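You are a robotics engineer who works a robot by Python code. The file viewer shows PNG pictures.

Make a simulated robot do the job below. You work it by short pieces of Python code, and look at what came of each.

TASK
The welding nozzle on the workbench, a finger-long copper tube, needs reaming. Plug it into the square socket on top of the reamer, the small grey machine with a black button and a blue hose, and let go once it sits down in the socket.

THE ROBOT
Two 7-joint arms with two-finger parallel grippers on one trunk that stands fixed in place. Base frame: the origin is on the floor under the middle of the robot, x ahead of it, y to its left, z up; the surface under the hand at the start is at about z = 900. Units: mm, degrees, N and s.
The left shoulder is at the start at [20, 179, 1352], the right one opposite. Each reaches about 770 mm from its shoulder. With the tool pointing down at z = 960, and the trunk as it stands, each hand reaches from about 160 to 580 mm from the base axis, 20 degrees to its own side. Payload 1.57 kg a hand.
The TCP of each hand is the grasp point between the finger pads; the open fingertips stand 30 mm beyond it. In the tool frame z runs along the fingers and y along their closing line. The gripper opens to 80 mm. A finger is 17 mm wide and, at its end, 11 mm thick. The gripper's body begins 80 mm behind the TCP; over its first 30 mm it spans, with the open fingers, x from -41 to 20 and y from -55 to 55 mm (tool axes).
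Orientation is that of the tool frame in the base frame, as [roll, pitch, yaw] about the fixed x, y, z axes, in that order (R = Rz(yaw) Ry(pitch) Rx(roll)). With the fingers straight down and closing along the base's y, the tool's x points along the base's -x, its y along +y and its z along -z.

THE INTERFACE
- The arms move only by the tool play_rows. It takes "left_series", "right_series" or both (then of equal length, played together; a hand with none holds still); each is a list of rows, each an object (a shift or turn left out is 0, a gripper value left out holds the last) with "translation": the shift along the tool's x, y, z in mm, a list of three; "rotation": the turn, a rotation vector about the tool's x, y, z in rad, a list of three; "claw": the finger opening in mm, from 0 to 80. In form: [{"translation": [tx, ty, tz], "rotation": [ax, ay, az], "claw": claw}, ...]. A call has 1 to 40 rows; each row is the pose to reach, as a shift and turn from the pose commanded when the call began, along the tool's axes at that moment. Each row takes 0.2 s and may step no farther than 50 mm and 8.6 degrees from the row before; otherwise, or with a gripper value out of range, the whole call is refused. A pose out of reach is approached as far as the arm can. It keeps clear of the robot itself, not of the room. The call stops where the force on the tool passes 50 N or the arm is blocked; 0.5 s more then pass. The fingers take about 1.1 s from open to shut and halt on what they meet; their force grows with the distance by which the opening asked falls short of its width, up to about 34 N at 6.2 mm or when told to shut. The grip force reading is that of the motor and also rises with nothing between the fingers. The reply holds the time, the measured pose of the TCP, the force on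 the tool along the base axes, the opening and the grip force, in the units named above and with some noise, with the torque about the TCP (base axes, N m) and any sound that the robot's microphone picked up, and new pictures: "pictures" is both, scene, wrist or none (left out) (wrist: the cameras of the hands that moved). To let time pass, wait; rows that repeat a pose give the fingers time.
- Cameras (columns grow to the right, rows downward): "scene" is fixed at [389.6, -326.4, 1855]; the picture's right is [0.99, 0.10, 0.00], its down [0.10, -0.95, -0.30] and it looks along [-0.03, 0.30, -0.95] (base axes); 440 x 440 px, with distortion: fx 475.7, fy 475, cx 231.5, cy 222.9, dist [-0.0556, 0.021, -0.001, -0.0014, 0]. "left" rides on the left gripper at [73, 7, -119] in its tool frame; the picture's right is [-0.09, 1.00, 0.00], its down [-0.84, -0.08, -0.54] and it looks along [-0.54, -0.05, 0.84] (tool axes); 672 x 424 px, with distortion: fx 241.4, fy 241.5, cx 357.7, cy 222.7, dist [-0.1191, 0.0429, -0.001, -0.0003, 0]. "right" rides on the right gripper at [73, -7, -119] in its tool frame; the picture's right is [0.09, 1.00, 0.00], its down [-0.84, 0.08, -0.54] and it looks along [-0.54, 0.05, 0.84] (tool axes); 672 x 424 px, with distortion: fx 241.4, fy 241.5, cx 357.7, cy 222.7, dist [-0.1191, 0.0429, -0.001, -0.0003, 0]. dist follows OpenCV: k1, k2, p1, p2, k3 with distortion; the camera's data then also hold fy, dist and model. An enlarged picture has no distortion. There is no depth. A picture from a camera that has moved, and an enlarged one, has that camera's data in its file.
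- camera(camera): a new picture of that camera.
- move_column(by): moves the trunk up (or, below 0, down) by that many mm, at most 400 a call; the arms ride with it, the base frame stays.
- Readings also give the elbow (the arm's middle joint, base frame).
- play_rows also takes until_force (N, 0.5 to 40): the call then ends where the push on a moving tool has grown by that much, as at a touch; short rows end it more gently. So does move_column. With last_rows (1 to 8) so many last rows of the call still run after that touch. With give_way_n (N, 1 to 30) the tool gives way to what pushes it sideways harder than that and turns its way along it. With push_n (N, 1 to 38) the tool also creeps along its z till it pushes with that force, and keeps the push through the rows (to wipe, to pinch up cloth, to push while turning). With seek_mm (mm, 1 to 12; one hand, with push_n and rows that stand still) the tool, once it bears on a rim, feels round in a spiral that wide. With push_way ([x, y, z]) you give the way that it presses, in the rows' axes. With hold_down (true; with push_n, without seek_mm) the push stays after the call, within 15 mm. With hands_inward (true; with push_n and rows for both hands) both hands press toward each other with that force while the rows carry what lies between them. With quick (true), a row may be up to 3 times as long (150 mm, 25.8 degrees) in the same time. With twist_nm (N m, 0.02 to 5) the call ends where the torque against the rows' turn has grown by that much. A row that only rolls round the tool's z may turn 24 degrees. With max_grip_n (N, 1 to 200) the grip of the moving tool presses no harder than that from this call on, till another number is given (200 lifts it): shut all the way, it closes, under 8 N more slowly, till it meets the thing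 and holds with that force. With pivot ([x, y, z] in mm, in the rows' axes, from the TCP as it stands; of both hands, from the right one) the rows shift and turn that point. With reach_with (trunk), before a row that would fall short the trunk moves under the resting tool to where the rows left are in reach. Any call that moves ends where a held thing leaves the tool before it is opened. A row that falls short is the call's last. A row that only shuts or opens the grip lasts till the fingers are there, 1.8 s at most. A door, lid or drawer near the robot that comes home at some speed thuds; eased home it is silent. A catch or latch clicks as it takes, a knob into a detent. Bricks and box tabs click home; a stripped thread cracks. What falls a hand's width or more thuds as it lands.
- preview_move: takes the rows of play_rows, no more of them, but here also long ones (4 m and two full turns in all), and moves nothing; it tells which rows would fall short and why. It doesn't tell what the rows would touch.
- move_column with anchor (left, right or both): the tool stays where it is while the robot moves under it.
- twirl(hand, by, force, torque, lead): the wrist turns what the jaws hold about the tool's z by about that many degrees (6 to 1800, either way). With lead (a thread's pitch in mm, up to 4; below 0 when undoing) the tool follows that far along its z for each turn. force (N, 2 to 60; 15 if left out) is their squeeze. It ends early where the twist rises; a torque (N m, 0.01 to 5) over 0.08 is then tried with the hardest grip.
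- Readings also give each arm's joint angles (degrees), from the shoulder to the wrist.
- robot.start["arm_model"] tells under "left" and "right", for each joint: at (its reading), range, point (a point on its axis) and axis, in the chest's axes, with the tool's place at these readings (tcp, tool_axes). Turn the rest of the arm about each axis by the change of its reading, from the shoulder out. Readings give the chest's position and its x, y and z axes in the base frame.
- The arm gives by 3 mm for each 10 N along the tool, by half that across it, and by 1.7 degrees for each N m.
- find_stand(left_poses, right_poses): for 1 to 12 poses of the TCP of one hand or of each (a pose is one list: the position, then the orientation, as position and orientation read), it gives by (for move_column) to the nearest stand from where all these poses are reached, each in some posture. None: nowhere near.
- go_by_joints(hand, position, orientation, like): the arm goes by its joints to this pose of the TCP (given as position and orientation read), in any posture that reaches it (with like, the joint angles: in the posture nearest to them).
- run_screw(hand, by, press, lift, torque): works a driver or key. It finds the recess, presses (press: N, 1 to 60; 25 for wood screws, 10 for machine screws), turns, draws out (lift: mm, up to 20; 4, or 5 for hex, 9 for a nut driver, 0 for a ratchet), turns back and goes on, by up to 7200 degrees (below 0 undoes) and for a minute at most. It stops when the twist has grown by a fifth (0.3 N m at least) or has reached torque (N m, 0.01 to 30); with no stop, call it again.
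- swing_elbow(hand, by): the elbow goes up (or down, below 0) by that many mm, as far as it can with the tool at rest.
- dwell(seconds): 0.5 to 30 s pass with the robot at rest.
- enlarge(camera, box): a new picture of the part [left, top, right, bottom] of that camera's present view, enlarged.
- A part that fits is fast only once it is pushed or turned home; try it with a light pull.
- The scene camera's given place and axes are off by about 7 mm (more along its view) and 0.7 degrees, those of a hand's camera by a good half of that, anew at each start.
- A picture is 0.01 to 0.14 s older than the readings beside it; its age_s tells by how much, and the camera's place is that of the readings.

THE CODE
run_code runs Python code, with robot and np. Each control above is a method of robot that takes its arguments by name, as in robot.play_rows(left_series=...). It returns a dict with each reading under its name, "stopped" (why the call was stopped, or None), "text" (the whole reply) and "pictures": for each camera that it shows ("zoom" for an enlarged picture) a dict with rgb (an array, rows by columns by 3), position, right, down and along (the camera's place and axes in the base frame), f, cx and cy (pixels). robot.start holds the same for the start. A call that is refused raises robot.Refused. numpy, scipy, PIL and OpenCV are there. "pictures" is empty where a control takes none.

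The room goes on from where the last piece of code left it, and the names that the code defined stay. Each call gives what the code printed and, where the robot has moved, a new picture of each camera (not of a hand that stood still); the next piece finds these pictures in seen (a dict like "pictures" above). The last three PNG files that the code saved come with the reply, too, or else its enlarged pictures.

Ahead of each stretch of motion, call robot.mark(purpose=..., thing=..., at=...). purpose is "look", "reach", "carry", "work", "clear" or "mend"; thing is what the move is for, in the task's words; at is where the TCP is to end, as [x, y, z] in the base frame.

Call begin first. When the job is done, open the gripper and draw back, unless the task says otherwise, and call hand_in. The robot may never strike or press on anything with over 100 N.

Request:
begin()

```text
The code runs in /workdir/runs/start0.
t: 0.0
left_position: [400.8, -0.4, 1273.1]
left_orientation: [-180.0, 0.0, -180.0]
left_ft_force: [0.8, 0.3, 0.0]
left_moment: [-0.01, 0.02, -0.03]
left_finger_gap: 80.1
left_gripper_force: 0.0
left_joint angles: [95.2, 16.0, -71.3, 88.5, -85.2, 110.2, -105.8]
left_elbow: [306.1, 233.1, 1386.0]
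right_position: [355.1, -295.9, 1272.7]
right_orientation: [180.0, 0.1, 179.8]
right_ft_force: [0.5, 0.3, -1.3]
right_moment: [-0.01, 0.0, 0.0]
right_finger_gap: 80.0
right_gripper_force: 0.0
right_joint angles: [89.6, 67.0, -63.3, 107.2, -81.8, 115.2, -137.9]
right_elbow: [153.7, -435.4, 1366.0]
trunk travel left (down, up): [-405.0, 165.0]
chest position: [-0.3, 0.0, 1353.0]
chest axes: [[1.0, -0.0004, 0.0], [0.0004, 1.0, 0.0], [0.0, 0.0, 1.0]]
at 0 s; pictures: scene, right, left
```

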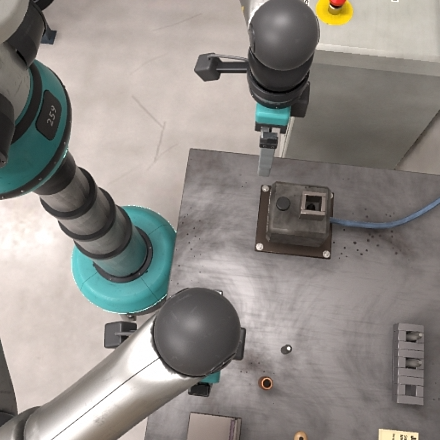

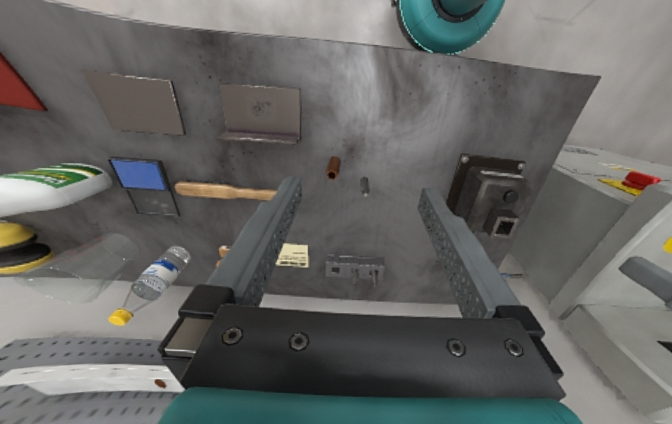

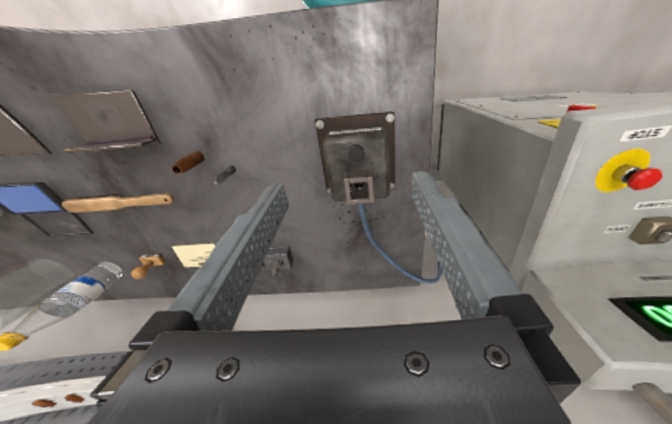

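```python
from PIL import Image
import json
print(robot.start.keys())
for k,p in robot.start['pictures'].items():
    print(k,{a:b for a,b in p.items() if a!='rgb'})
def Z(cam,box,name):
    r=robot.enlarge(camera=cam,box=box)
    p=r['pictures']['zoom']
    Image.fromarray(np.asarray(p['rgb'],dtype=np.uint8)).save(name+'.png')
    print(name,{a:b for a,b in p.items() if a!='rgb'},p['rgb'].shape)
    return p
s1=Z('scene',[245,330,315,400],'s1')
s2=Z('scene',[250,175,340,265],'s2')
r1=Z('right',[310,140,390,210],'r1')
```

```text
dict_keys(['stopped', 'text', 't', 'left_position', 'left_orientation', 'left_ft_force', 'left_moment', 'left_finger_gap', 'left_gripper_force', 'left_joint angles', 'left_elbow', 'right_position', 'right_orientation', 'right_ft_force', 'right_moment', 'right_finger_gap', 'right_gripper_force', 'right_joint angles', 'right_elbow', 'trunk travel left (down, up)', 'chest position', 'chest axes', 'pictures', 'arm_model'])
scene {'position': array([ 389.6, -326.4, 1855. ]), 'right': array([0.9946, 0.1038, 0.    ]), 'down': array([ 0.0989, -0.9473, -0.3046]), 'along': array([-0.0316,  0.303 , -0.9525]), 'f': 475.7, 'cx': 231.5, 'cy': 222.9, 'fy': 475.0, 'dist': array([-0.0556,  0.021 , -0.001 , -0.0014,  0.    ]), 'model': 'radial', 'age_s': 0.096}
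right {'position': array([ 281.9, -303.2, 1391.4]), 'right': array([-9.090e-02,  9.959e-01, -3.000e-04]), 'down': array([0.8371, 0.0765, 0.5416]), 'along': array([ 0.5393,  0.0489, -0.8407]), 'f': 241.4, 'cx': 357.7, 'cy': 222.7, 'fy': 241.5, 'dist': array([-0.1191,  0.0429, -0.001 , -0.0003,  0.    ]), 'model': 'radial', 'age_s': 0.115}
left {'position': array([ 326.6,    6. , 1390.9]), 'right': array([9.210e-02, 9.958e-01, 6.000e-04]), 'down': array([ 0.836 , -0.0775,  0.5432]), 'along': array([ 0.5409, -0.0495, -0.8396]), 'f': 241.4, 'cx': 357.7, 'cy': 222.7, 'fy': 241.5, 'dist': array([-0.1191,  0.0429, -0.001 , -0.0003,  0.    ]), 'model': 'radial', 'age_s': 0.101}
s1 {'position': array([ 389.6, -326.4, 1855. ]), 'right': array([0.9946, 0.1038, 0.    ]), 'down': array([ 0.0989, -0.9473, -0.3046]), 'along': array([-0.0316,  0.303 , -0.9525]), 'f': 2921.8, 'cx': -81.3, 'cy': -661.4, 'age_s': 0.096} (440, 440, 3)
s2 {'position': array([ 389.6, -326.4, 1855. ]), 'right': array([0.9946, 0.1038, 0.    ]), 'down': array([ 0.0989, -0.9473, -0.3046]), 'along': array([-0.0316,  0.303 , -0.9525]), 'f': 2313.7, 'cx': -90.0, 'cy': 233.8, 'age_s': 0.096} (440, 440, 3)
r1 {'position': array([ 281.9, -303.2, 1391.4]), 'right': array([-9.090e-02,  9.959e-01, -3.000e-04]), 'down': array([0.8371, 0.0765, 0.5416]), 'along': array([ 0.5393,  0.0489, -0.8407]), 'f': 1429.5, 'cx': 382.1, 'cy': 497.7, 'age_s': 0.115} (422, 672, 3)
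at 0 s; pictures: s1.png, s2.png, r1.png
```

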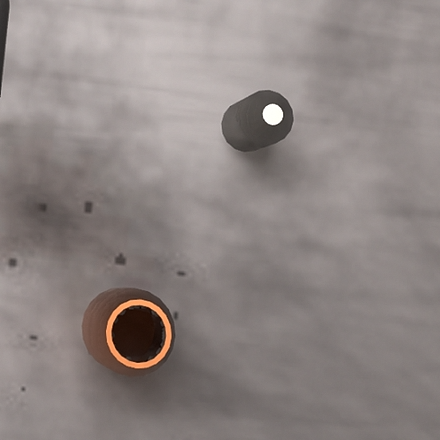

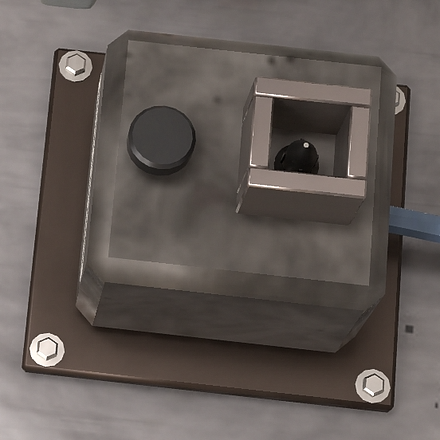

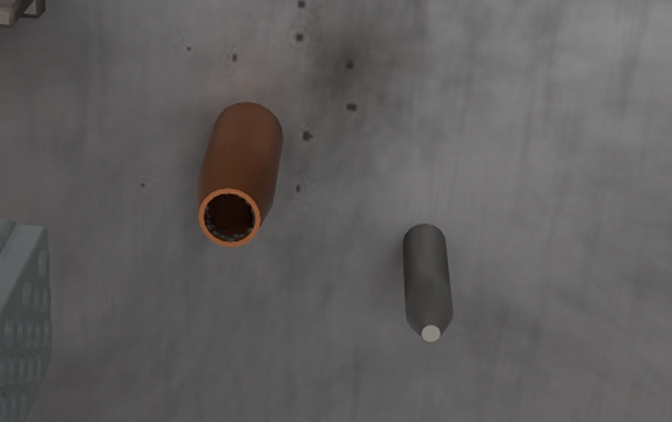

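```python
l1=Z('left',[160,135,240,190],'l1')
l2=Z('left',[305,135,415,215],'l2')
r2=Z('right',[440,170,550,250],'r2')
```

```text
l1 {'position': array([ 326.6,    6. , 1390.9]), 'right': array([9.210e-02, 9.958e-01, 6.000e-04]), 'down': array([ 0.836 , -0.0775,  0.5432]), 'along': array([ 0.5409, -0.0495, -0.8396]), 'f': 1683.2, 'cx': 1501.2, 'cy': 656.7, 'age_s': 0.101} (422, 672, 3)
l2 {'position': array([ 326.6,    6. , 1390.9]), 'right': array([9.210e-02, 9.958e-01, 6.000e-04]), 'down': array([ 0.836 , -0.0775,  0.5432]), 'along': array([ 0.5409, -0.0495, -0.8396]), 'f': 1246.8, 'cx': 323.4, 'cy': 462.2, 'age_s': 0.101} (422, 672, 3)
r2 {'position': array([ 281.9, -303.2, 1391.4]), 'right': array([-9.090e-02,  9.959e-01, -3.000e-04]), 'down': array([0.8371, 0.0765, 0.5416]), 'along': array([ 0.5393,  0.0489, -0.8407]), 'f': 1191.7, 'cx': -378.8, 'cy': 277.3, 'age_s': 0.115} (422, 672, 3)
at 0 s; pictures: l1.png, l2.png, r2.png
```

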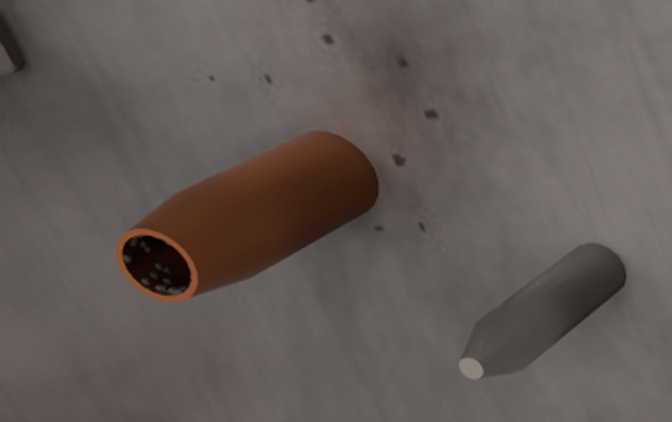

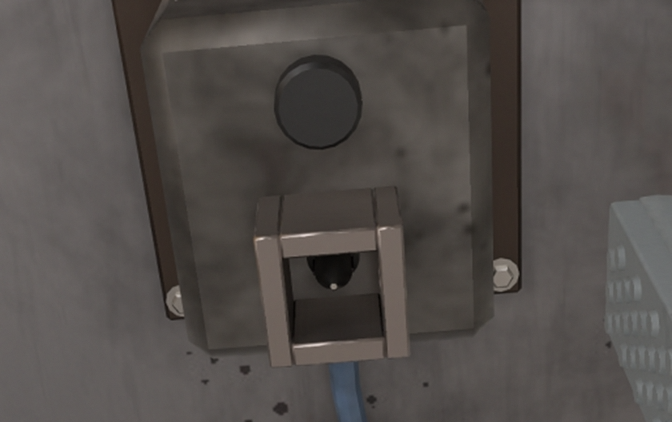

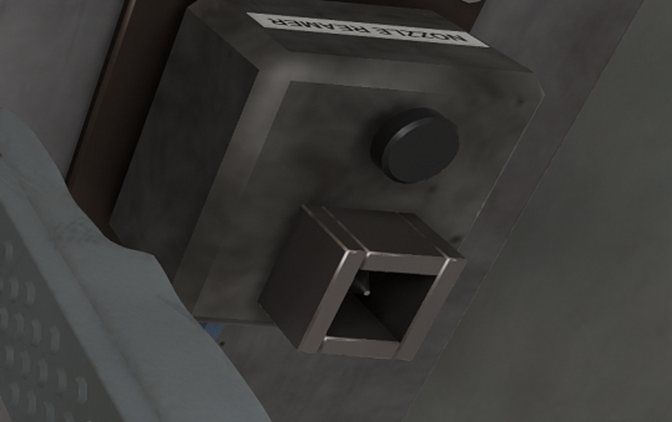

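```python
import cv2
def ray(p,u,v):
    if 'dist' in p and p.get('dist') is not None:
        K=np.array([[p['f'],0,p['cx']],[0,p.get('fy',p['f']),p['cy']],[0,0,1]])
        x,y=cv2.undistortPoints(np.array([[[u,v]]],float),K,np.array(p['dist']))[0,0]
    else:
        x=(u-p['cx'])/p['f']; y=(v-p['cy'])/p['f']
    d=x*np.array(p['right'])+y*np.array(p['down'])+np.array(p['along'])
    return np.array(p['position']),d/np.linalg.norm(d)
def tri(obs):
    A=np.zeros((3,3));b=np.zeros(3);R=[]
    for p,u,v in obs:
        o,d=ray(p,u,v);M=np.eye(3)-np.outer(d,d);A+=M;b+=M@o;R.append((o,M))
    X=np.linalg.solve(A,b)
    return X.round(1),[round(float(np.linalg.norm(M@(X-o))),1) for o,M in R]
def onz(p,u,v,z):
    o,d=ray(p,u,v);return o+d*(z-o[2])/d[2]
def proj(p,X):
    d=np.array(X)-p['position'];z=d@p['along']
    return np.array([p['cx']+p['f']*(d@p['right'])/z,p['cy']+p['f']*(d@p['down'])/z])
print('nozzle top',tri([(s1,139,333),(r1,229.5,217),(l1,157,265)]),tri([(r1,229.5,217),(l1,157,265)]))
print('tip top',tri([(s1,273,114),(r1,430.5,333),(l1,471,368)]),tri([(r1,430.5,333),(l1,471,368)]))
print('cutter',tri([(s2,305.5,144.5),(l2,333.5,286),(r2,366.5,293)]),tri([(l2,333.5,286),(r2,366.5,293)]))
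for a,b,c in [((88,207),(351,107),(431,114)),((121,260),(307,135),(399,160)),((42,207),(349,65),(403,62)),((12,262),(299,37),(328,39))]:
    print('spot',tri([(s1,*a),(r1,*b),(l1,*c)]),tri([(r1,*b),(l1,*c)]))
# socket outer corners
for a,b,c in [((247,186),(256,238),(346,250)),((256,78),(404,226),(466,259)),((370,90),(409,356),(412,361)),((365,198),(270,366),(297,351))]:
    print('corner',tri([(s2,*a),(l2,*b),(r2,*c)]),tri([(l2,*b),(r2,*c)]))
for a,b,c in [((269,169),(289,256),(359,270)),((272,97),(378,250),(437,276)),((351,106),(384,338),(401,342)),((347,177),(294,342),(324,336))]:
    print('inner',tri([(s2,*a),(l2,*b),(r2,*c)]),tri([(l2,*b),(r2,*c)]))
print('base corner',tri([(s2,237,211),(l2,258,198),(r2,302,206)]),tri([(l2,258,198),(r2,302,206)]))
print('button',tri([(s2,162,135),(l2,318,108),(r2,421,150)]),tri([(l2,318,108),(r2,421,150)]))
print(json.dumps(robot.start['arm_model'],default=lambda a:np.asarray(a).tolist()))
```

```text
nozzle top (array([ 446.1, -335.9,  989.1]), [6.7, 2.0, 6.3]) (array([ 440.3, -333.1,  995.6]), [2.1, 2.1])
tip top (array([ 480.2, -272.3,  986. ]), [6.3, 2.4, 5.9]) (array([ 474.1, -270.4,  992.6]), [1.8, 1.8])
cutter (array([ 504.3,   -5.5, 1016.3]), [5.8, 4.3, 4.2]) (array([ 498.1,   -6.5, 1023.3]), [1.5, 1.5])
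spot (array([ 433. , -301.7,  913.8]), [6.6, 1.6, 6.6]) (array([ 428. , -299.8,  920.4]), [2.7, 2.7])
spot (array([ 444.4, -316.1,  913.8]), [6.6, 1.8, 6.4]) (array([ 438.9, -313.8,  920.9]), [2.4, 2.4])
spot (array([ 418.9, -303.2,  913.9]), [6.6, 1.3, 6.7]) (array([ 414.1, -301.5,  920.1]), [2.9, 2.9])
spot (array([ 411. , -320.3,  914.8]), [6.7, 1.3, 6.7]) (array([ 406.3, -318.3,  921. ]), [2.9, 2.9])
corner (array([ 481.6,  -28. , 1025.6]), [6.0, 4.5, 4.0]) (array([ 475.9,  -28.5, 1032.1]), [1.6, 1.6])
corner (array([ 482.7,   18.1, 1023.3]), [6.4, 4.2, 4.5]) (array([ 476.8,   17.1, 1030.2]), [1.4, 1.4])
corner (array([ 527.1,   17. , 1025.5]), [5.8, 3.7, 4.6]) (array([ 520.7,   16.1, 1032.5]), [1.3, 1.3])
corner (array([ 526.5,  -28.5, 1026.2]), [5.7, 4.1, 4.4]) (array([ 519.7,  -29.2, 1033.3]), [1.3, 1.3])
inner (array([ 489.9,  -18.9, 1023.6]), [6.2, 4.8, 4.4]) (array([ 483.9,  -19.2, 1030.5]), [2.0, 2.0])
inner (array([ 489.3,    9.6, 1025.3]), [5.9, 4.4, 4.1]) (array([ 483.5,    8.6, 1031.9]), [1.6, 1.6])
inner (array([ 519.8,    9.5, 1025. ]), [6.0, 3.6, 4.7]) (array([ 513.2,    8.5, 1032.1]), [1.0, 1.0])
inner (array([ 519.6,  -19.9, 1024.4]), [5.8, 4.4, 4.4]) (array([ 513. ,  -20.7, 1031.5]), [1.6, 1.6])
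base corner (array([481.4, -28.2, 993.7]), [6.3, 5.4, 3.7]) (array([ 475.3,  -29.2, 1000.9]), [2.0, 2.0])
button (array([ 448.5,   -5.1, 1008.4]), [6.6, 5.2, 3.6]) (array([ 443. ,   -6.3, 1014.9]), [1.7, 1.7])
{"left": {"at": [95.23, 16.02, -71.33, 88.51, -85.17, 110.17, -105.79], "range": [[-66.0, 170.0], [-23.0, 147.0], [-147.0, 147.0], [2.0, 144.0], [-164.0, 164.0], [-115.0, 115.0], [-172.0, 172.0]], "point": [[20.0, 113.2, 0.0], [20.0, 179.2, 0.0], [103.6, 203.3, 7.6], [305.3, 233.8, 35.2], [354.2, 164.6, 67.1], [401.0, -0.4, 130.1], [401.0, -0.4, 75.1]], "axis": [[0.0, -1.0, 0.0], [-0.0911, 0.0, 0.9958], [-0.9572, -0.276, -0.0875], [0.1743, -0.3078, -0.9354], [-0.2561, 0.9031, -0.3448], [0.9621, 0.2727, -0.0004], [0.0004, 0.0001, 1.0]], "slides": [false, false, false, false, false, false, false], "tcp": [400.9, -0.5, -79.9], "tool_axes": [[-1.0, -0.0005, 0.0004], [-0.0005, 1.0, -0.0001], [-0.0004, -0.0001, -1.0]]}, "right": {"at": [89.64, 66.97, -63.27, 107.23, -81.76, 115.16, -137.87], "range": [[-66.0, 170.0], [-23.0, 147.0], [-147.0, 147.0], [2.0, 144.0], [-164.0, 164.0], [-115.0, 115.0], [-172.0, 172.0]], "point": [[20.0, -113.2, 0.0], [20.0, -179.2, 0.0], [54.2, -259.6, -0.2], [157.2, -437.3, 11.9], [232.5, -407.1, 52.1], [355.3, -296.3, 129.9], [355.3, -296.3, 74.9]], "axis": [[0.0, -1.0, 0.0], [-0.0062, 0.0, -1.0], [0.3911, -0.9203, -0.0024], [-0.4084, -0.1759, 0.8957], [0.6719, 0.6063, 0.4254], [-0.6701, 0.7423, 0.0004], [0.0, 0.0005, -1.0]], "slides": [false, false, false, false, false, false, false], "tcp": [355.3, -296.2, -80.1], "tool_axes": [[-1.0, 0.001, 0.0], [0.001, 1.0, 0.0005], [0.0, 0.0005, -1.0]]}}
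at 0 s; pictures: none, as the robot has not moved
```

```python
print('floor corner',tri([(s2,336,135),(l2,380,295)]), 'rim',tri([(s2,351,106),(l2,384,338)]))
S=robot.start['pictures']
print('estop',tri([(S['scene'],338,2),(S['left'],648,178)]))
f1=Z('right',[250,160,330,230],'f1')
f2=Z('right',[395,170,475,240],'f2')
l3=Z('left',[330,165,390,210],'l3')
```

```text
floor corner (array([525.2,  10.4, 977.4]), [2.6, 2.6]) rim (array([ 525.4,   10.3, 1010.4]), [2.4, 2.4])
estop (array([ 535.5,  502.5, 1004.7]), [16.3, 16.3])
f1 {'position': array([ 281.9, -303.2, 1391.4]), 'right': array([-9.090e-02,  9.959e-01, -3.000e-04]), 'down': array([0.8371, 0.0765, 0.5416]), 'along': array([ 0.5393,  0.0489, -0.8407]), 'f': 1414.5, 'cx': 742.3, 'cy': 377.9, 'age_s': 0.115} (422, 672, 3)
f2 {'position': array([ 281.9, -303.2, 1391.4]), 'right': array([-9.090e-02,  9.959e-01, -3.000e-04]), 'down': array([0.8371, 0.0765, 0.5416]), 'along': array([ 0.5393,  0.0489, -0.8407]), 'f': 1411.5, 'cx': -127.7, 'cy': 317.8, 'age_s': 0.115} (422, 672, 3)
l3 {'position': array([ 326.6,    6. , 1390.9]), 'right': array([9.210e-02, 9.958e-01, 6.000e-04]), 'down': array([ 0.836 , -0.0775,  0.5432]), 'along': array([ 0.5409, -0.0495, -0.8396]), 'f': 2040.2, 'cx': 316.1, 'cy': 510.6, 'age_s': 0.101} (422, 672, 3)
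at 0 s; pictures: f1.png, f2.png, l3.png
```

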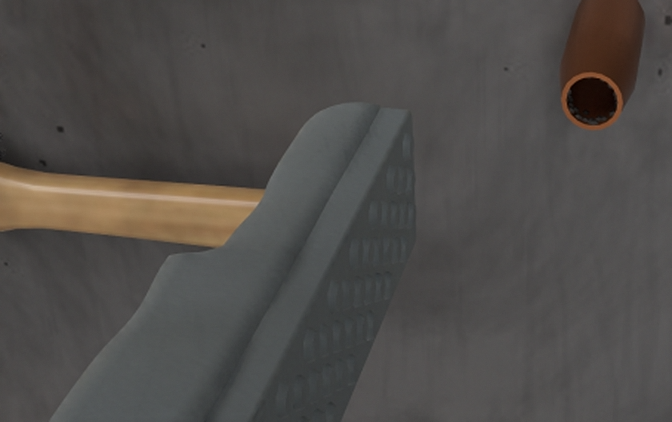

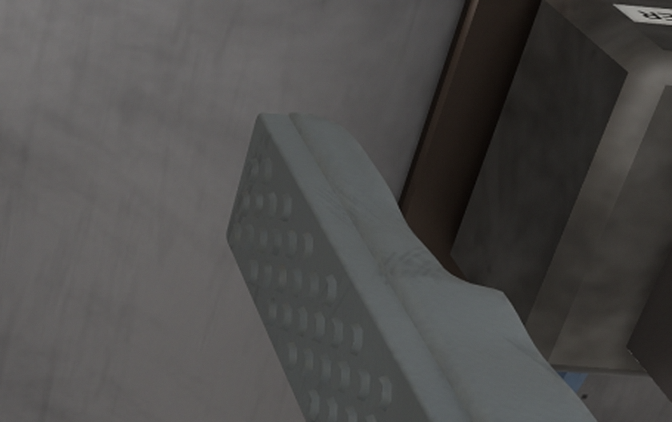

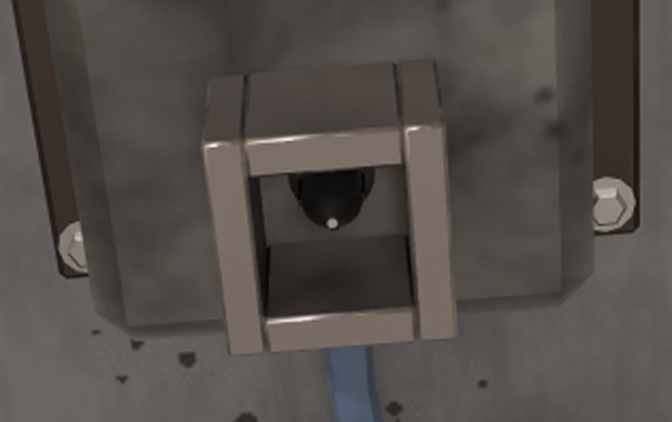

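```python
from scipy.spatial.transform import Rotation as Rot
from scipy.optimize import least_squares
def Rm(o): return Rot.from_euler('xyz',o,degrees=True).as_matrix()
st=robot.start
Rr=Rm(st['right_orientation']);Pr=np.array(st['right_position'])
for p,t,uv in [(f1,(8.5,-40,30),(411,111)),(f1,(-8.5,-40,30),(415,242)),(f2,(8.5,40,30),(259,114)),(f2,(-8.5,40,30),(227,238))]:
    print(proj(p,Pr+Rr@np.array(t)).round(1),uv, (Rr.T@(onz(p,*uv,Pr[2]-30)-Pr)).round(1))
g1=Z('left',[240,165,320,235],'g1')
g2=Z('left',[385,155,465,225],'g2')
g3=Z('left',[420,60,672,300],'g3')
```

```text
[399.4 119.1] (411, 111) [  9.6 -38.7  30. ]
[404.6 253.6] (415, 242) [ -6.8 -38.7  30. ]
[231.2 121.3] (259, 114) [ 9.7 42.9 30. ]
[198.9 249. ] (227, 238) [-6.7 43.  30. ]
g1 {'position': array([ 326.6,    6. , 1390.9]), 'right': array([9.210e-02, 9.958e-01, 6.000e-04]), 'down': array([ 0.836 , -0.0775,  0.5432]), 'along': array([ 0.5409, -0.0495, -0.8396]), 'f': 1411.5, 'cx': 802.1, 'cy': 347.9, 'age_s': 0.101} (422, 672, 3)
g2 {'position': array([ 326.6,    6. , 1390.9]), 'right': array([9.210e-02, 9.958e-01, 6.000e-04]), 'down': array([ 0.836 , -0.0775,  0.5432]), 'along': array([ 0.5409, -0.0495, -0.8396]), 'f': 1411.5, 'cx': -67.9, 'cy': 408.1, 'age_s': 0.101} (422, 672, 3)
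g3 {'position': array([ 326.6,    6. , 1390.9]), 'right': array([9.210e-02, 9.958e-01, 6.000e-04]), 'down': array([ 0.836 , -0.0775,  0.5432]), 'along': array([ 0.5409, -0.0495, -0.8396]), 'f': 392.3, 'cx': 10.6, 'cy': 286.9, 'age_s': 0.101} (422, 672, 3)
at 0 s; pictures: g1.png, g2.png, g3.png
```

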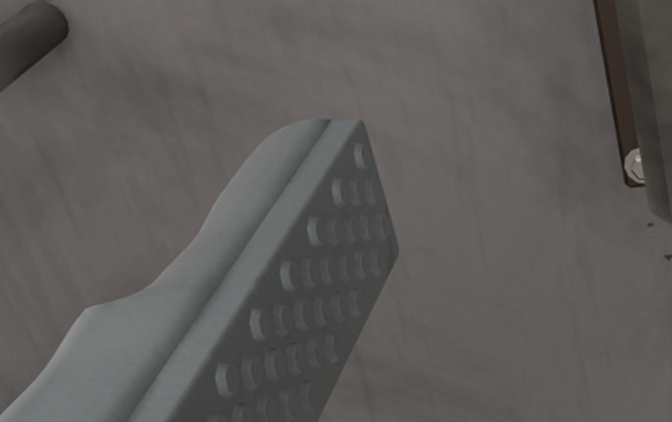

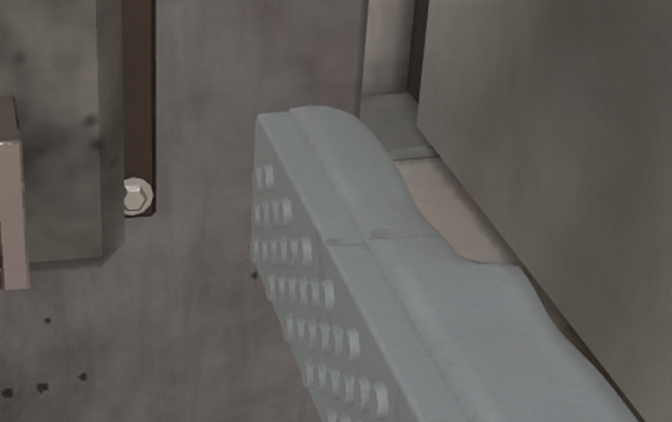

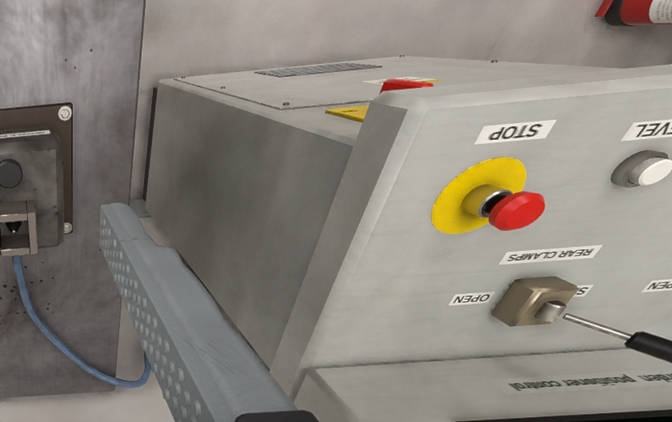

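```python
Rl=Rm(st['left_orientation']);Pl=np.array(st['left_position'])
def tag(p,c): p['cam']=c; return p
for p in (s1,s2): tag(p,'scene')
for p in (r1,r2,f1,f2): tag(p,'right')
for p in (l1,l2,l3,g1,g2): tag(p,'left')
for k in S: tag(S[k],k)
pts={
'ntop':[(s1,139,333),(r1,229.5,217),(l1,157,265)],
'tip':[(s1,273,114),(r1,430.5,333),(l1,471,368)],
'cut':[(s2,305.5,144.5),(l2,333.5,286),(r2,366.5,293)],
'btn':[(s2,162,135),(l2,318,108),(r2,421,150)],
'bc':[(s2,237,211),(l2,258,198),(r2,302,206)],
}
for i,(a,b,c) in enumerate([((88,207),(351,107),(431,114)),((121,260),(307,135),(399,160)),((42,207),(349,65),(403,62)),((12,262),(299,37),(328,39)),((181,273),(298,188),(422,227)),((33,337),(234,58),(268,79)),((23,389),(189,49),(212,78))]):
    pts['sp%d'%i]=[(s1,*a),(r1,*b),(l1,*c)]
for i,(a,b,c) in enumerate([((247,186),(256,238),(346,250)),((256,78),(404,226),(466,259)),((370,90),(409,356),(412,361)),((365,198),(270,366),(297,351))]):
    pts['oc%d'%i]=[(s2,*a),(l2,*b),(r2,*c)]
for i,(a,b,c) in enumerate([((269,169),(289,256),(359,270)),((272,97),(378,250),(437,276)),((351,106),(384,338),(401,342)),((347,177),(294,342),(324,336))]):
    pts['ic%d'%i]=[(s2,*a),(l2,*b),(r2,*c)]
pts['tc']=[(S['scene'],190,149),(S['right'],600,76)]
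fixed=[]
for p,t,uv in [(f1,(8.2,-40,30),(411,111)),(f1,(-8.2,-40,30),(415,242)),(f2,(8.2,40,30),(259,114)),(f2,(-8.2,40,30),(227,238))]:
    fixed.append((p,Pr+Rr@np.array(t),uv))
for p,t,uv in [(g1,(8.2,-40,30),(363,120)),(g1,(-8.2,-40,30),(399,251)),(g2,(8.2,40,30),(257,115)),(g2,(-8.2,40,30),(250,252))]:
    fixed.append((p,Pl+Rl@np.array(t),uv))
cams=['scene','right','left']
def corr(p,e):
    C=np.array([p['right'],p['down'],p['along']]).T
    C2=C@Rot.from_rotvec(np.radians(e[3:])).as_matrix()
    q=dict(p);q['position']=p['position']+C@e[:3];q['right'],q['down'],q['along']=C2.T
    return q
def projd(p,X):
    d=np.atleast_2d(X)-p['position'];z=d@p['along'];x=(d@p['right'])/z;y=(d@p['down'])/z
    if p.get('dist') is not None:
        k1,k2,p1,p2,k3=p['dist'];r2_=x*x+y*y;k=1+k1*r2_+k2*r2_**2
        x,y=x*k+2*p1*x*y+p2*(r2_+2*x*x),y*k+p1*(r2_+2*y*y)+2*p2*x*y
    o=np.stack([p['cx']+p['f']*x,p['cy']+p.get('fy',p['f'])*y],-1)
    return o[0] if np.ndim(X)==1 else o
def BA(verbose=True):
    names=list(pts)
    x0=np.concatenate([np.zeros(18)]+[tri(pts[n])[0] for n in names]+[[915,1025]])
    def res(x):
        E={c:x[6*i:6*i+6] for i,c in enumerate(cams)};r=[]
        r+=list(E['scene']/np.array([5,5,8,.5,.5,.5]))
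        for c in ('right','left'): r+=list(E[c]/np.array([2.5,2.5,4,.3,.3,.3]))
        cache={}
        def cp(p):
            if id(p) not in cache: cache[id(p)]=corr(p,E[p['cam']])
            return cache[id(p)]
        for j,n in enumerate(names):
            X=x[18+3*j:21+3*j]
            for p,u,v in pts[n]:
                s=0.8 if p.get('dist') is not None else (2.5 if n[:2] in('oc','ic','bc','bt') else 1.2)
                r+=list((projd(cp(p),X)-(u,v))/s)
            if n[:2] in('sp','tc'): r.append((X[2]-x[-2])/0.4)
            if n[:2] in('oc','ic'): r.append((X[2]-x[-1])/0.3)
        for p,X,uv in fixed: r+=list((projd(cp(p),X)-uv)/4)
        return np.array(r)
    s=least_squares(res,x0,loss='soft_l1')
    x=s.x;E={c:x[6*i:6*i+6] for i,c in enumerate(cams)}
    cov=np.linalg.inv(s.jac.T@s.jac);sd=np.sqrt(np.diag(cov))
    P={n:x[18+3*j:21+3*j] for j,n in enumerate(names)}
    if verbose:
        print('cost',s.cost,len(s.fun))
        for c in cams: print(c,E[c].round(2))
        for j,n in enumerate(names): print(n,P[n].round(1),sd[18+3*j:21+3*j].round(1))
        print('table',x[-2],'rim',x[-1])
    return E,P,x[-2],x[-1]
E,P,zt,zr=BA()
print(robot.find_stand(right_poses=[[443,-338,980,180,0,180],[443,-338,1060,180,0,180],[503,-8,1130,180,0,180],[503,-8,1060,180,0,180]])['text'])
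```

```text
cost 15.779356940047926 174
scene [-4.290e+00 -4.420e+00 -1.595e+01 -3.000e-02  1.000e-02 -5.200e-01]
right [-2.33  1.05  3.8   0.15  0.03  0.11]
left [ 5.040e+00  2.640e+00  1.301e+01 -4.000e-02  4.000e-01 -1.000e-02]
ntop [ 453.8 -337.   970.3] [2.  1.4 4.1]
tip [ 488.1 -270.8  969.5] [2.  1.2 3.7]
cut [5.0860e+02 6.0000e-01 1.0098e+03] [1.8 1.5 3.3]
btn [4.5240e+02 8.0000e-01 1.0015e+03] [1.5 1.5 3.5]
bc [485.9 -22.1 985.9] [1.8 1.5 3.7]
sp0 [ 440.1 -301.6  893.4] [2.  1.5 5. ]
sp1 [ 451.9 -316.5  893.3] [2.1 1.5 5. ]
sp2 [ 425.6 -303.3  893.4] [1.9 1.5 5. ]
sp3 [ 417.7 -321.1  893.4] [1.9 1.5 5. ]
sp4 [ 471.5 -318.4  893.4] [2.3 1.6 5. ]
sp5 [ 426.6 -342.9  893.4] [2.  1.7 5.1]
sp6 [ 425.  -358.5  893.3] [2.1 1.8 5.1]
oc0 [ 486.   -21.9 1018.5] [1.6 1.4 3.1]
oc1 [ 486.2   23.8 1018.5] [1.7 1.6 3.1]
oc2 [ 531.7   23.6 1018.6] [2.  1.7 3.1]
oc3 [ 531.5  -22.1 1018.6] [1.9 1.5 3.1]
ic0 [ 493.6  -13.3 1018.5] [1.7 1.6 3.1]
ic1 [ 493.5   15.9 1018.6] [1.7 1.5 3.1]
ic2 [ 524.2   15.8 1018.6] [1.9 1.6 3.1]
ic3 [ 523.8  -14.  1018.5] [1.9 1.5 3.1]
tc [239.  146.3 893.4] [2.1 3.9 5. ]
table 893.3825556392286 rim 1018.5276504773278
by: -100.0
at 0 s; pictures: scene
```

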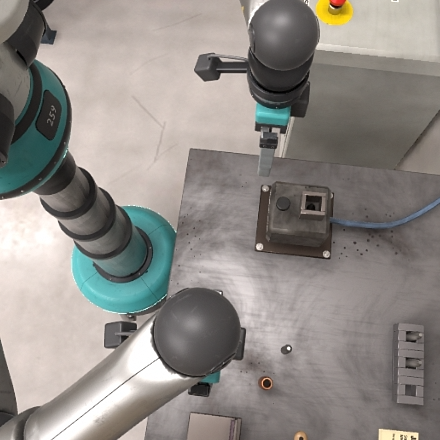

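```python
for pose in ([454,-337,962],[454,-337,1110],[509,1,1110],[509,1,1050]):
    print(pose,robot.find_stand(right_poses=[pose+[180,0,180]])['text'])
R0=Rm([180,0,180])
def rel(Pc,Rc,Pt,Rt=None,claw=None):
    row={'translation':[float(a) for a in Rc.T@(np.array(Pt,float)-Pc)]}
    if Rt is not None: row['rotation']=[float(a) for a in Rot.from_matrix(Rc.T@Rt).as_rotvec()]
    if claw is not None: row['claw']=float(claw)
    return row
rows=[rel(Pr,Rr,p) for p in ([454,-337,1040],[454,-337,962],[454,-337,1110],[509,-200,1110])]
print(robot.preview_move(right_series=rows)['text'])
lrows=[rel(Pl,Rl,[370,230,1273])]*6
rows=[rel(Pr,Rr,p) for p in ([454,-337,1140],[454,-337,1062],[454,-337,1210],[509,-200,1210],[509,1,1210],[509,1,1150])]
print(robot.preview_move(right_series=rows,left_series=lrows)['text'])
print(robot.preview_move(right_series=rows)['text'])
```

```text
[454, -337, 962] by: -200.0
[454, -337, 1110] by: 0.0
[509, 1, 1110] by: -100.0
[509, 1, 1050] by: -200.0
every row is in reach
every row is in reach
every row is in reach
at 0 s; pictures: scene
```

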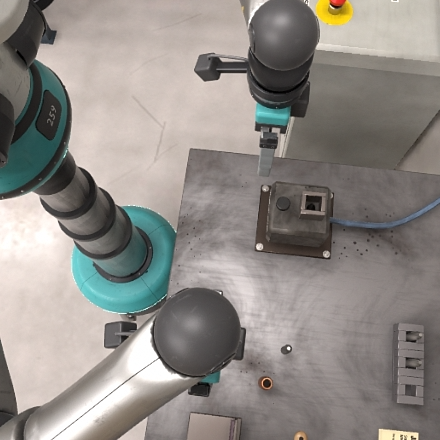

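```python
lrows=[rel(Pl,Rl,[400,220,1273])]*7
rows=[rel(Pr,Rr,p) for p in ([454,-337,1045],[454,-337,955],[454,-337,1110],[509,-200,1110],[512,1,1110],[512,1,1045],[512,1,1150])]
pv=robot.preview_move(right_series=rows,left_series=lrows)['text'];print(pv)
def ease(n):
    t=np.arange(1,n+1)/n; return (1-np.cos(np.pi*t))/2
def bez(ctrl,s):
    c=[np.array(a,float) for a in ctrl]
    while len(c)>1: c=[(1-s)*a+s*b for a,b in zip(c,c[1:])]
    return c[0]
def path(ctrl,n):
    ss=np.linspace(0,1,400);Q=np.array([bez(ctrl,s) for s in ss]);L=np.r_[0,np.cumsum(np.linalg.norm(np.diff(Q,axis=0),axis=1))]
    return [bez(ctrl,np.interp(e*L[-1],L,ss)) for e in ease(n)]
if pv.startswith('every'):
    Pc=np.array([355.2,-296.1,1272.9]);Rc=R0.copy()
    T=np.array([453,-337,1045.])
    n=11
    rows=[rel(Pc,Rc,p,claw=80-24*e) for p,e in zip(path([Pc,[453,-337,1170],T],n),ease(n))]
    lrows=[{'translation':[0,float(220*e),0]} for e in ease(n)]
    robot.mark(purpose='reach',thing='welding nozzle',at=[453,-337,962])
    A1=robot.play_rows(right_series=rows,left_series=lrows)
    Pc=T.copy()
    print(A1['text'])
```

```text
every row is in reach
t: 2.6
left_position: [402.1, 219.3, 1273.3]
left_orientation: [-179.9, 0.0, -180.0]
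left_ft_force: [0.8, 0.6, -0.6]
left_moment: [0.0, -0.02, -0.01]
left_finger_gap: 80.1
left_gripper_force: 0.1
left_joint angles: [104.0, 52.9, -83.4, 99.3, -78.4, 105.9, -131.4]
left_elbow: [211.8, 395.8, 1401.8]
right_position: [453.9, -338.6, 1044.6]
right_orientation: [179.9, -0.1, 179.9]
right_ft_force: [0.0, 0.2, 0.0]
right_moment: [0.02, 0.03, 0.0]
right_finger_gap: 56.3
right_gripper_force: 0.0
right_joint angles: [71.0, 56.7, -80.2, 77.7, -98.6, 81.8, -159.1]
right_elbow: [194.5, -407.0, 1298.5]
left joints allow a turn about the tool's z of: [40.0, -310.0]
right joints allow a turn about the tool's z of: [330.0, -10.0]
trunk travel left (down, up): [-405.0, 165.0]
chest position: [-0.3, -0.1, 1352.7]
chest axes: [[1.0, 0.0, 0.0], [0.0, 1.0, 0.0001], [0.0, -0.0001, 1.0]]
at 3 s; pictures: scene, right, left
```

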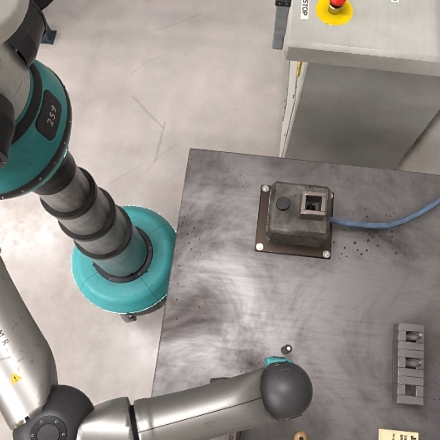

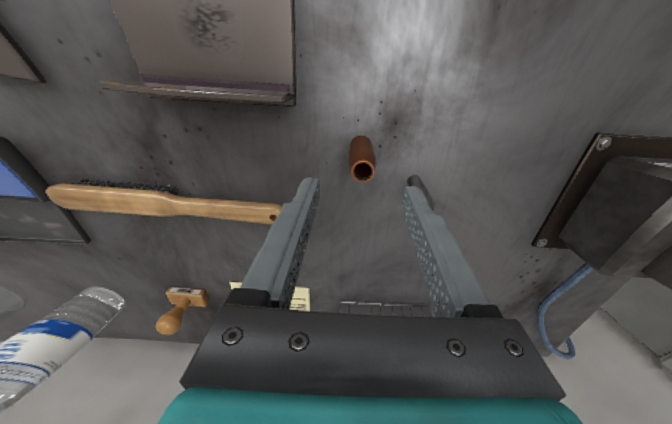

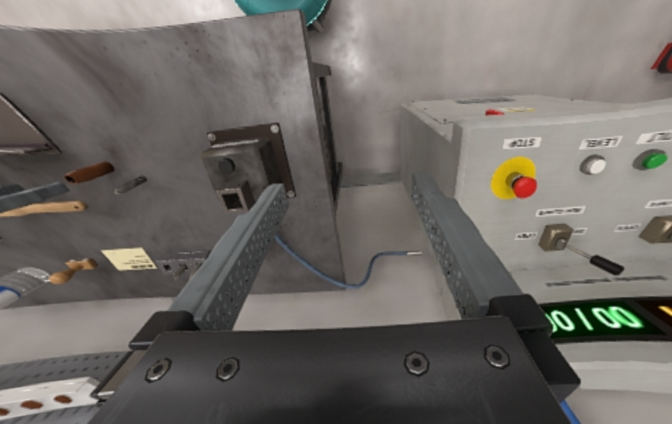

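```python
r3=tag(Z('right',[300,92,430,192],'r3'),'right')
r4=tag(Z('right',[305,150,420,222],'r4'),'right')
l4=tag(Z('left',[185,148,295,218],'l4'),'left')
for p in (r3,l4):
    q=corr(p,E[p['cam']])
    print({n:projd(q,P[n]).round(0).tolist() for n in P if 0<projd(q,P[n])[0]<672 and 0<projd(q,P[n])[1]<424})
```

```text
r3 {'position': array([ 379.4, -345.9, 1163.3]), 'right': array([-0.0903,  0.9959,  0.0046]), 'down': array([0.8365, 0.0734, 0.543 ]), 'along': array([ 0.5404,  0.0529, -0.8398]), 'f': 967.4, 'cx': 304.9, 'cy': 545.5, 'age_s': 0.109} (422, 672, 3)
r4 {'position': array([ 379.4, -345.9, 1163.3]), 'right': array([-0.0903,  0.9959,  0.0046]), 'down': array([0.8365, 0.0734, 0.543 ]), 'along': array([ 0.5404,  0.0529, -0.8398]), 'f': 1387.5, 'cx': 307.2, 'cy': 425.7, 'age_s': 0.109} (422, 672, 3)
l4 {'position': array([ 328.5,  225.4, 1391.6]), 'right': array([ 0.0925,  0.9957, -0.0019]), 'down': array([ 0.8369, -0.0768,  0.5419]), 'along': array([ 0.5394, -0.0518, -0.8405]), 'f': 1345.7, 'cx': 1024.0, 'cy': 445.3, 'age_s': 0.095} (422, 672, 3)
{'ntop': [321.0, 339.0], 'sp0': [452.0, 197.0], 'sp1': [391.0, 237.0], 'sp2': [456.0, 139.0], 'sp3': [392.0, 99.0], 'sp4': [375.0, 306.0], 'sp5': [303.0, 129.0], 'sp6': [242.0, 116.0]}
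{'cut': [329.0, 310.0], 'btn': [271.0, 125.0], 'bc': [265.0, 217.0], 'oc0': [214.0, 261.0], 'oc1': [365.0, 249.0], 'oc2': [416.0, 383.0], 'oc3': [273.0, 394.0], 'ic0': [253.0, 282.0], 'ic1': [348.0, 274.0], 'ic2': [383.0, 364.0], 'ic3': [289.0, 370.0]}
at 3 s; pictures: r3.png, r4.png, l4.png
```

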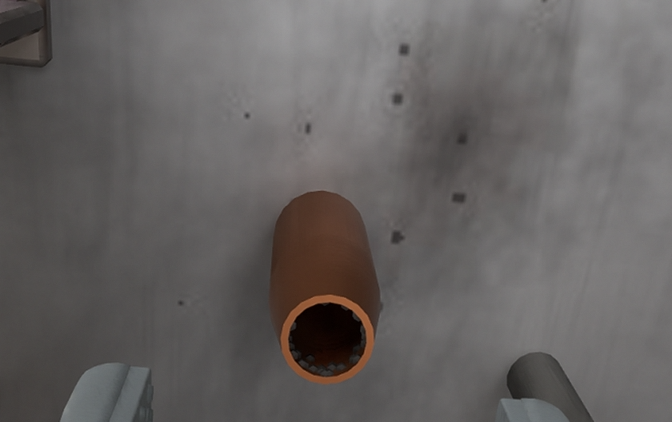

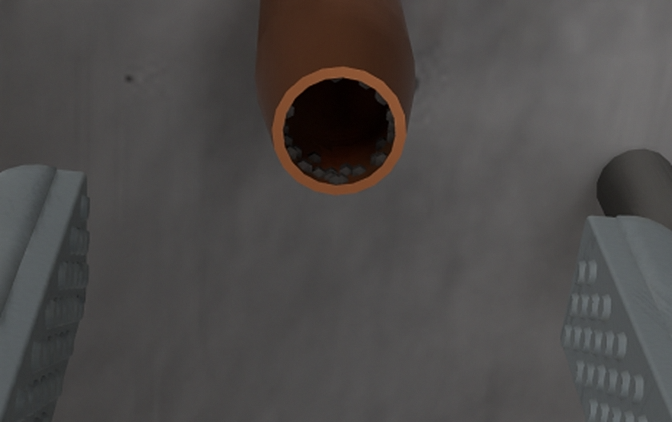

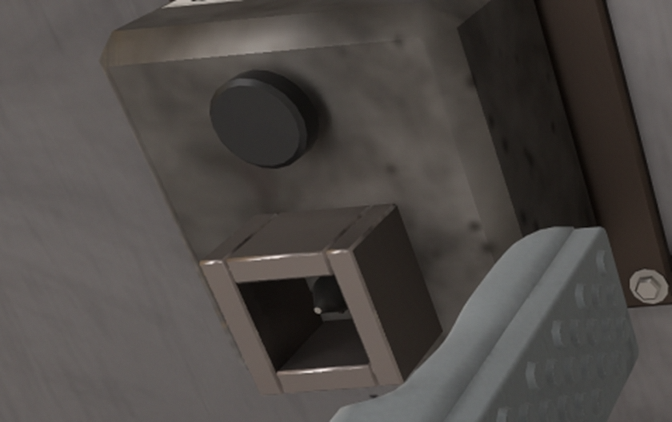

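```python
for n,uv in {'ntop':(327.5,339.5),'sp0':(459,198),'sp1':(397,237),'sp2':(462,138.5),'sp3':(397.5,99),'sp5':(308,128),'sp6':(247,116)}.items(): pts[n].append((r3,*uv))
pts['ntop'].append((r4,339.5,130.5))
for n,uv in {'cut':(318,310),'btn':(259,124),'oc0':(200,262),'oc1':(352,250),'oc2':(404,383),'oc3':(260,394),'ic0':(237,283),'ic1':(334,275),'ic2':(370,364),'ic3':(276,371)}.items(): pts[n].append((l4,*uv))
def BA(verbose=True):
    names=list(pts)
    key=lambda p:(p['cam'],)+tuple(np.round(p['position'],1))
    views=sorted({key(p) for n in names for p,_,_ in pts[n] if p['cam']!='scene'})
    o=18+6*len(views)
    x0=np.concatenate([np.zeros(o)]+[tri(pts[n])[0] for n in names]+[[900,1022]])
    def res(x):
        E={c:x[6*i:6*i+6] for i,c in enumerate(cams)};r=[]
        V={v:x[18+6*i:24+6*i] for i,v in enumerate(views)}
        r+=list(E['scene']/np.array([5,5,12,.5,.5,.5]))
        for c in ('right','left'): r+=list(E[c]/np.array([2.5,2.5,7,.3,.3,.3]))
        for v in views: r+=list(V[v]/np.array([.5,.5,.5,.08,.08,.08]))
        cache={}
        def cp(p):
            if id(p) not in cache: cache[id(p)]=corr(p,E[p['cam']]+V.get(key(p),0))
            return cache[id(p)]
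        for j,n in enumerate(names):
            X=x[o+3*j:o+3+3*j]
            for p,u,v in pts[n]:
                s=0.8 if p.get('dist') is not None else (2.0 if n[:2] in('oc','ic','bc','bt') else 0.8)
                r+=list((projd(cp(p),X)-(u,v))/s)
            if n[:2] in('sp','tc'): r.append((X[2]-x[-2])/0.4)
            if n[:2] in('oc','ic'): r.append((X[2]-x[-1])/0.3)
        for p,X,uv in fixed: r+=list((projd(corr(p,E[p['cam']]),X)-uv)/4)
        return np.array(r)
    s=least_squares(res,x0,x_scale='jac')
    x=s.x;E={c:x[6*i:6*i+6] for i,c in enumerate(cams)}
    cov=np.linalg.inv(s.jac.T@s.jac);sd=np.sqrt(np.diag(cov))
    P={n:x[o+3*j:o+3+3*j] for j,n in enumerate(names)}
    if verbose:
        print('cost',s.cost,len(s.fun))
        for c in cams: print(c,E[c].round(2))
        for i,v in enumerate(views): print(v[0],x[18+6*i:24+6*i].round(2))
        for j,n in enumerate(names):
            if n[:2]!='sp': print(n,P[n].round(1),sd[o+3*j:o+3+3*j].round(1))
        print('table',x[-2],'rim',x[-1])
    return E,P,x[-2],x[-1]
np.set_printoptions(suppress=True)
E,P,zt,zr=BA()
def circ(c,r,z):
    a=np.linspace(0,2*np.pi,60);return np.stack([c[0]+r*np.cos(a),c[1]+r*np.sin(a),np.full(60,z)],-1)
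def overlay(p,curves,name,k=2):
    q=corr(p,E[p['cam']]);im=cv2.resize(np.ascontiguousarray(p['rgb'],dtype=np.uint8),None,fx=k,fy=k,interpolation=cv2.INTER_CUBIC)
    for c in curves: cv2.polylines(im,[np.round((projd(q,c)+.5)*k-.5).astype(np.int32)],False,(0,255,0),1)
    Image.fromarray(im).save(name+'.png')
c=P['ntop']
cur=[circ(c,10.3,c[2]),circ(c,13.5,c[2]-20),circ(c,13.5,zt)]
overlay(l1,cur,'o1');overlay(r3,cur,'o2')
```

```text
cost 25.04406083983258 234
scene [ -5.51  -3.32 -13.72   0.07   0.04  -0.58]
right [-2.63  1.05  3.6   0.13  0.14  0.11]
left [ 5.    2.66 13.29 -0.01  0.4  -0.  ]
left [-0.43  0.04  0.07  0.01 -0.05 -0.01]
left [ 0.23 -0.02  0.13 -0.    0.05  0.01]
right [ 0.16  0.06 -0.12 -0.01  0.04  0.02]
right [ 0.03 -0.02 -0.    0.02 -0.01 -0.01]
ntop [ 452.8 -335.8  972.7] [0.8 0.6 1.3]
tip [ 486.9 -269.9  972.1] [0.8 0.6 1.3]
cut [ 507.    -0.  1012.9] [0.8 0.7 1.2]
btn [ 451.1    0.2 1004.7] [0.8 0.8 1.4]
bc [484.4 -22.7 989.3] [1.  0.9 1.8]
oc0 [ 484.4  -22.6 1022. ] [0.8 0.7 1.2]
oc1 [ 484.6   22.8 1022. ] [0.9 0.8 1.2]
oc2 [ 529.6   22.6 1022.1] [1.  0.8 1.2]
oc3 [ 529.5  -22.8 1022. ] [0.9 0.8 1.2]
ic0 [ 491.9  -14.1 1022. ] [0.9 0.8 1.2]
ic1 [ 491.8   14.8 1022.1] [0.9 0.8 1.2]
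ic2 [ 522.2   14.8 1022.1] [0.9 0.8 1.2]
ic3 [ 521.9  -14.8 1021.9] [0.9 0.8 1.2]
tc [238.6 145.4 896.7] [1.5 2.  1.6]
table 896.6816115835204 rim 1022.016847834356
at 3 s; pictures: o1.png, o2.png
```

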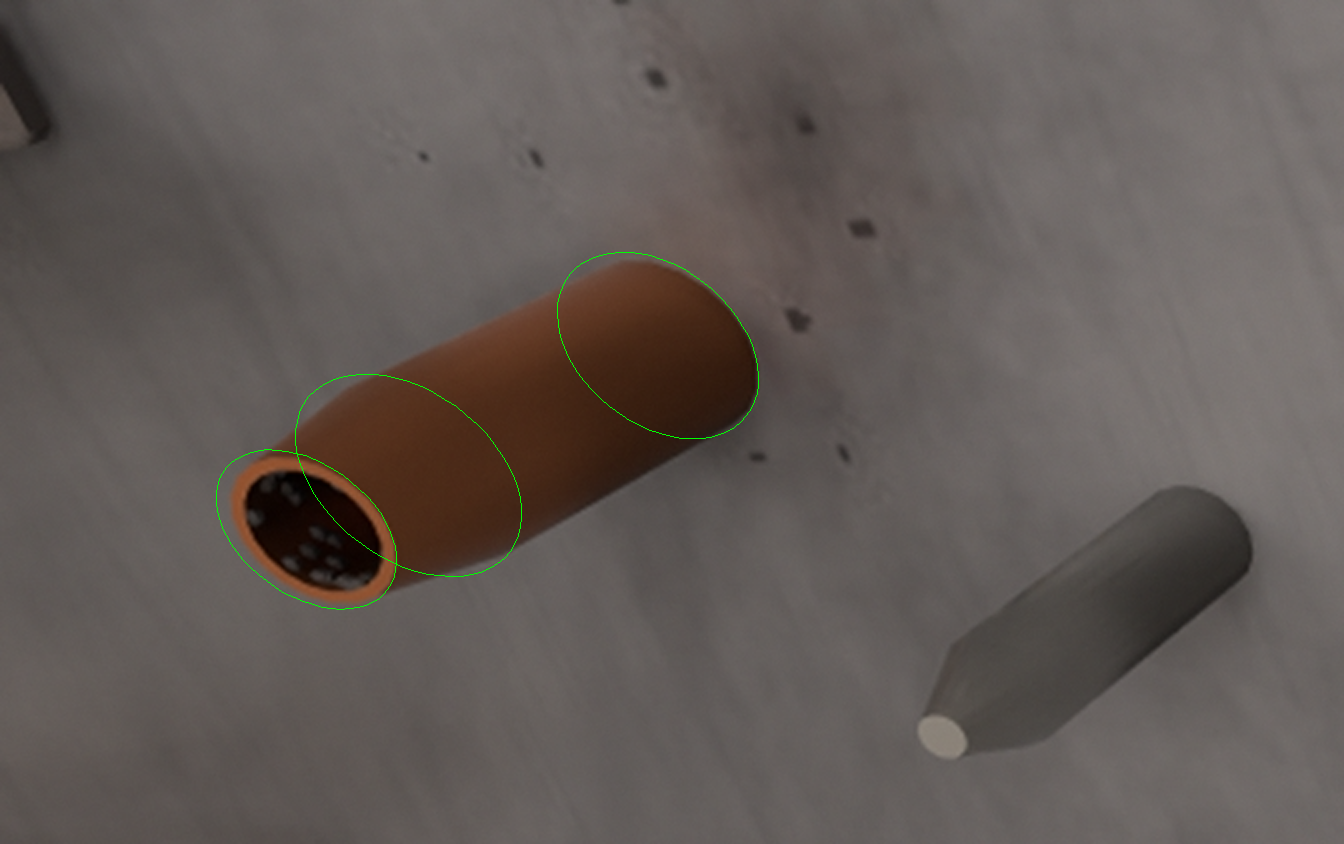

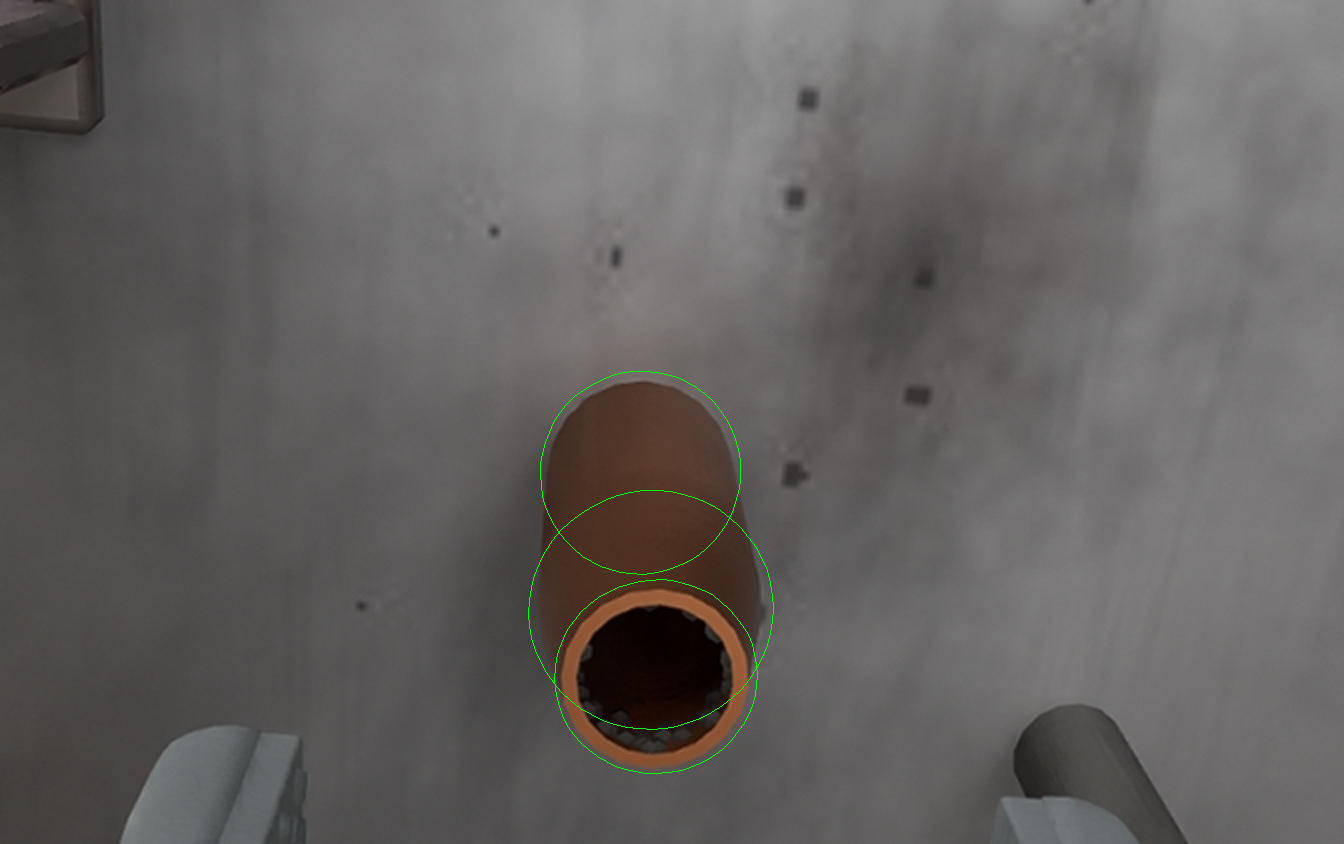

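```python
T=np.array([452.3,-334.7,964.2])
robot.mark(purpose='reach',thing='welding nozzle',at=[453,-336,964])
A2=robot.play_rows(right_series=[rel(Pc,Rc,p) for p in path([Pc,T],6)])
Pc=T.copy()
def show(A): print(A['stopped'],{k:A[k] for k in A if k.startswith('right_') or k=='t' or 'sound' in k})
show(A2)
r5=tag(Z('right',[285,150,455,280],'r5'),'right')
```

```text
None {'t': 4.2, 'right_position': [451.9, -334.0, 962.3], 'right_orientation': [179.9, -0.1, 179.9], 'right_ft_force': [0.6, 0.3, 0.3], 'right_moment': [0.0, 0.01, 0.0], 'right_finger_gap': 56.3, 'right_gripper_force': 0.0, 'right_joint angles': [63.0, 51.5, -82.2, 69.4, -100.9, 71.5, -161.5], 'right_elbow': [203.4, -390.6, 1264.3]}
r5 {'position': array([ 377.6, -342. , 1081.9]), 'right': array([-0.0896,  0.9959,  0.0044]), 'down': array([0.8366, 0.0728, 0.5429]), 'along': array([ 0.5404,  0.0523, -0.8397]), 'f': 763.4, 'cx': 294.9, 'cy': 236.0, 'age_s': 0.109} (422, 672, 3)
at 4 s; pictures: scene, right, r5.png
```

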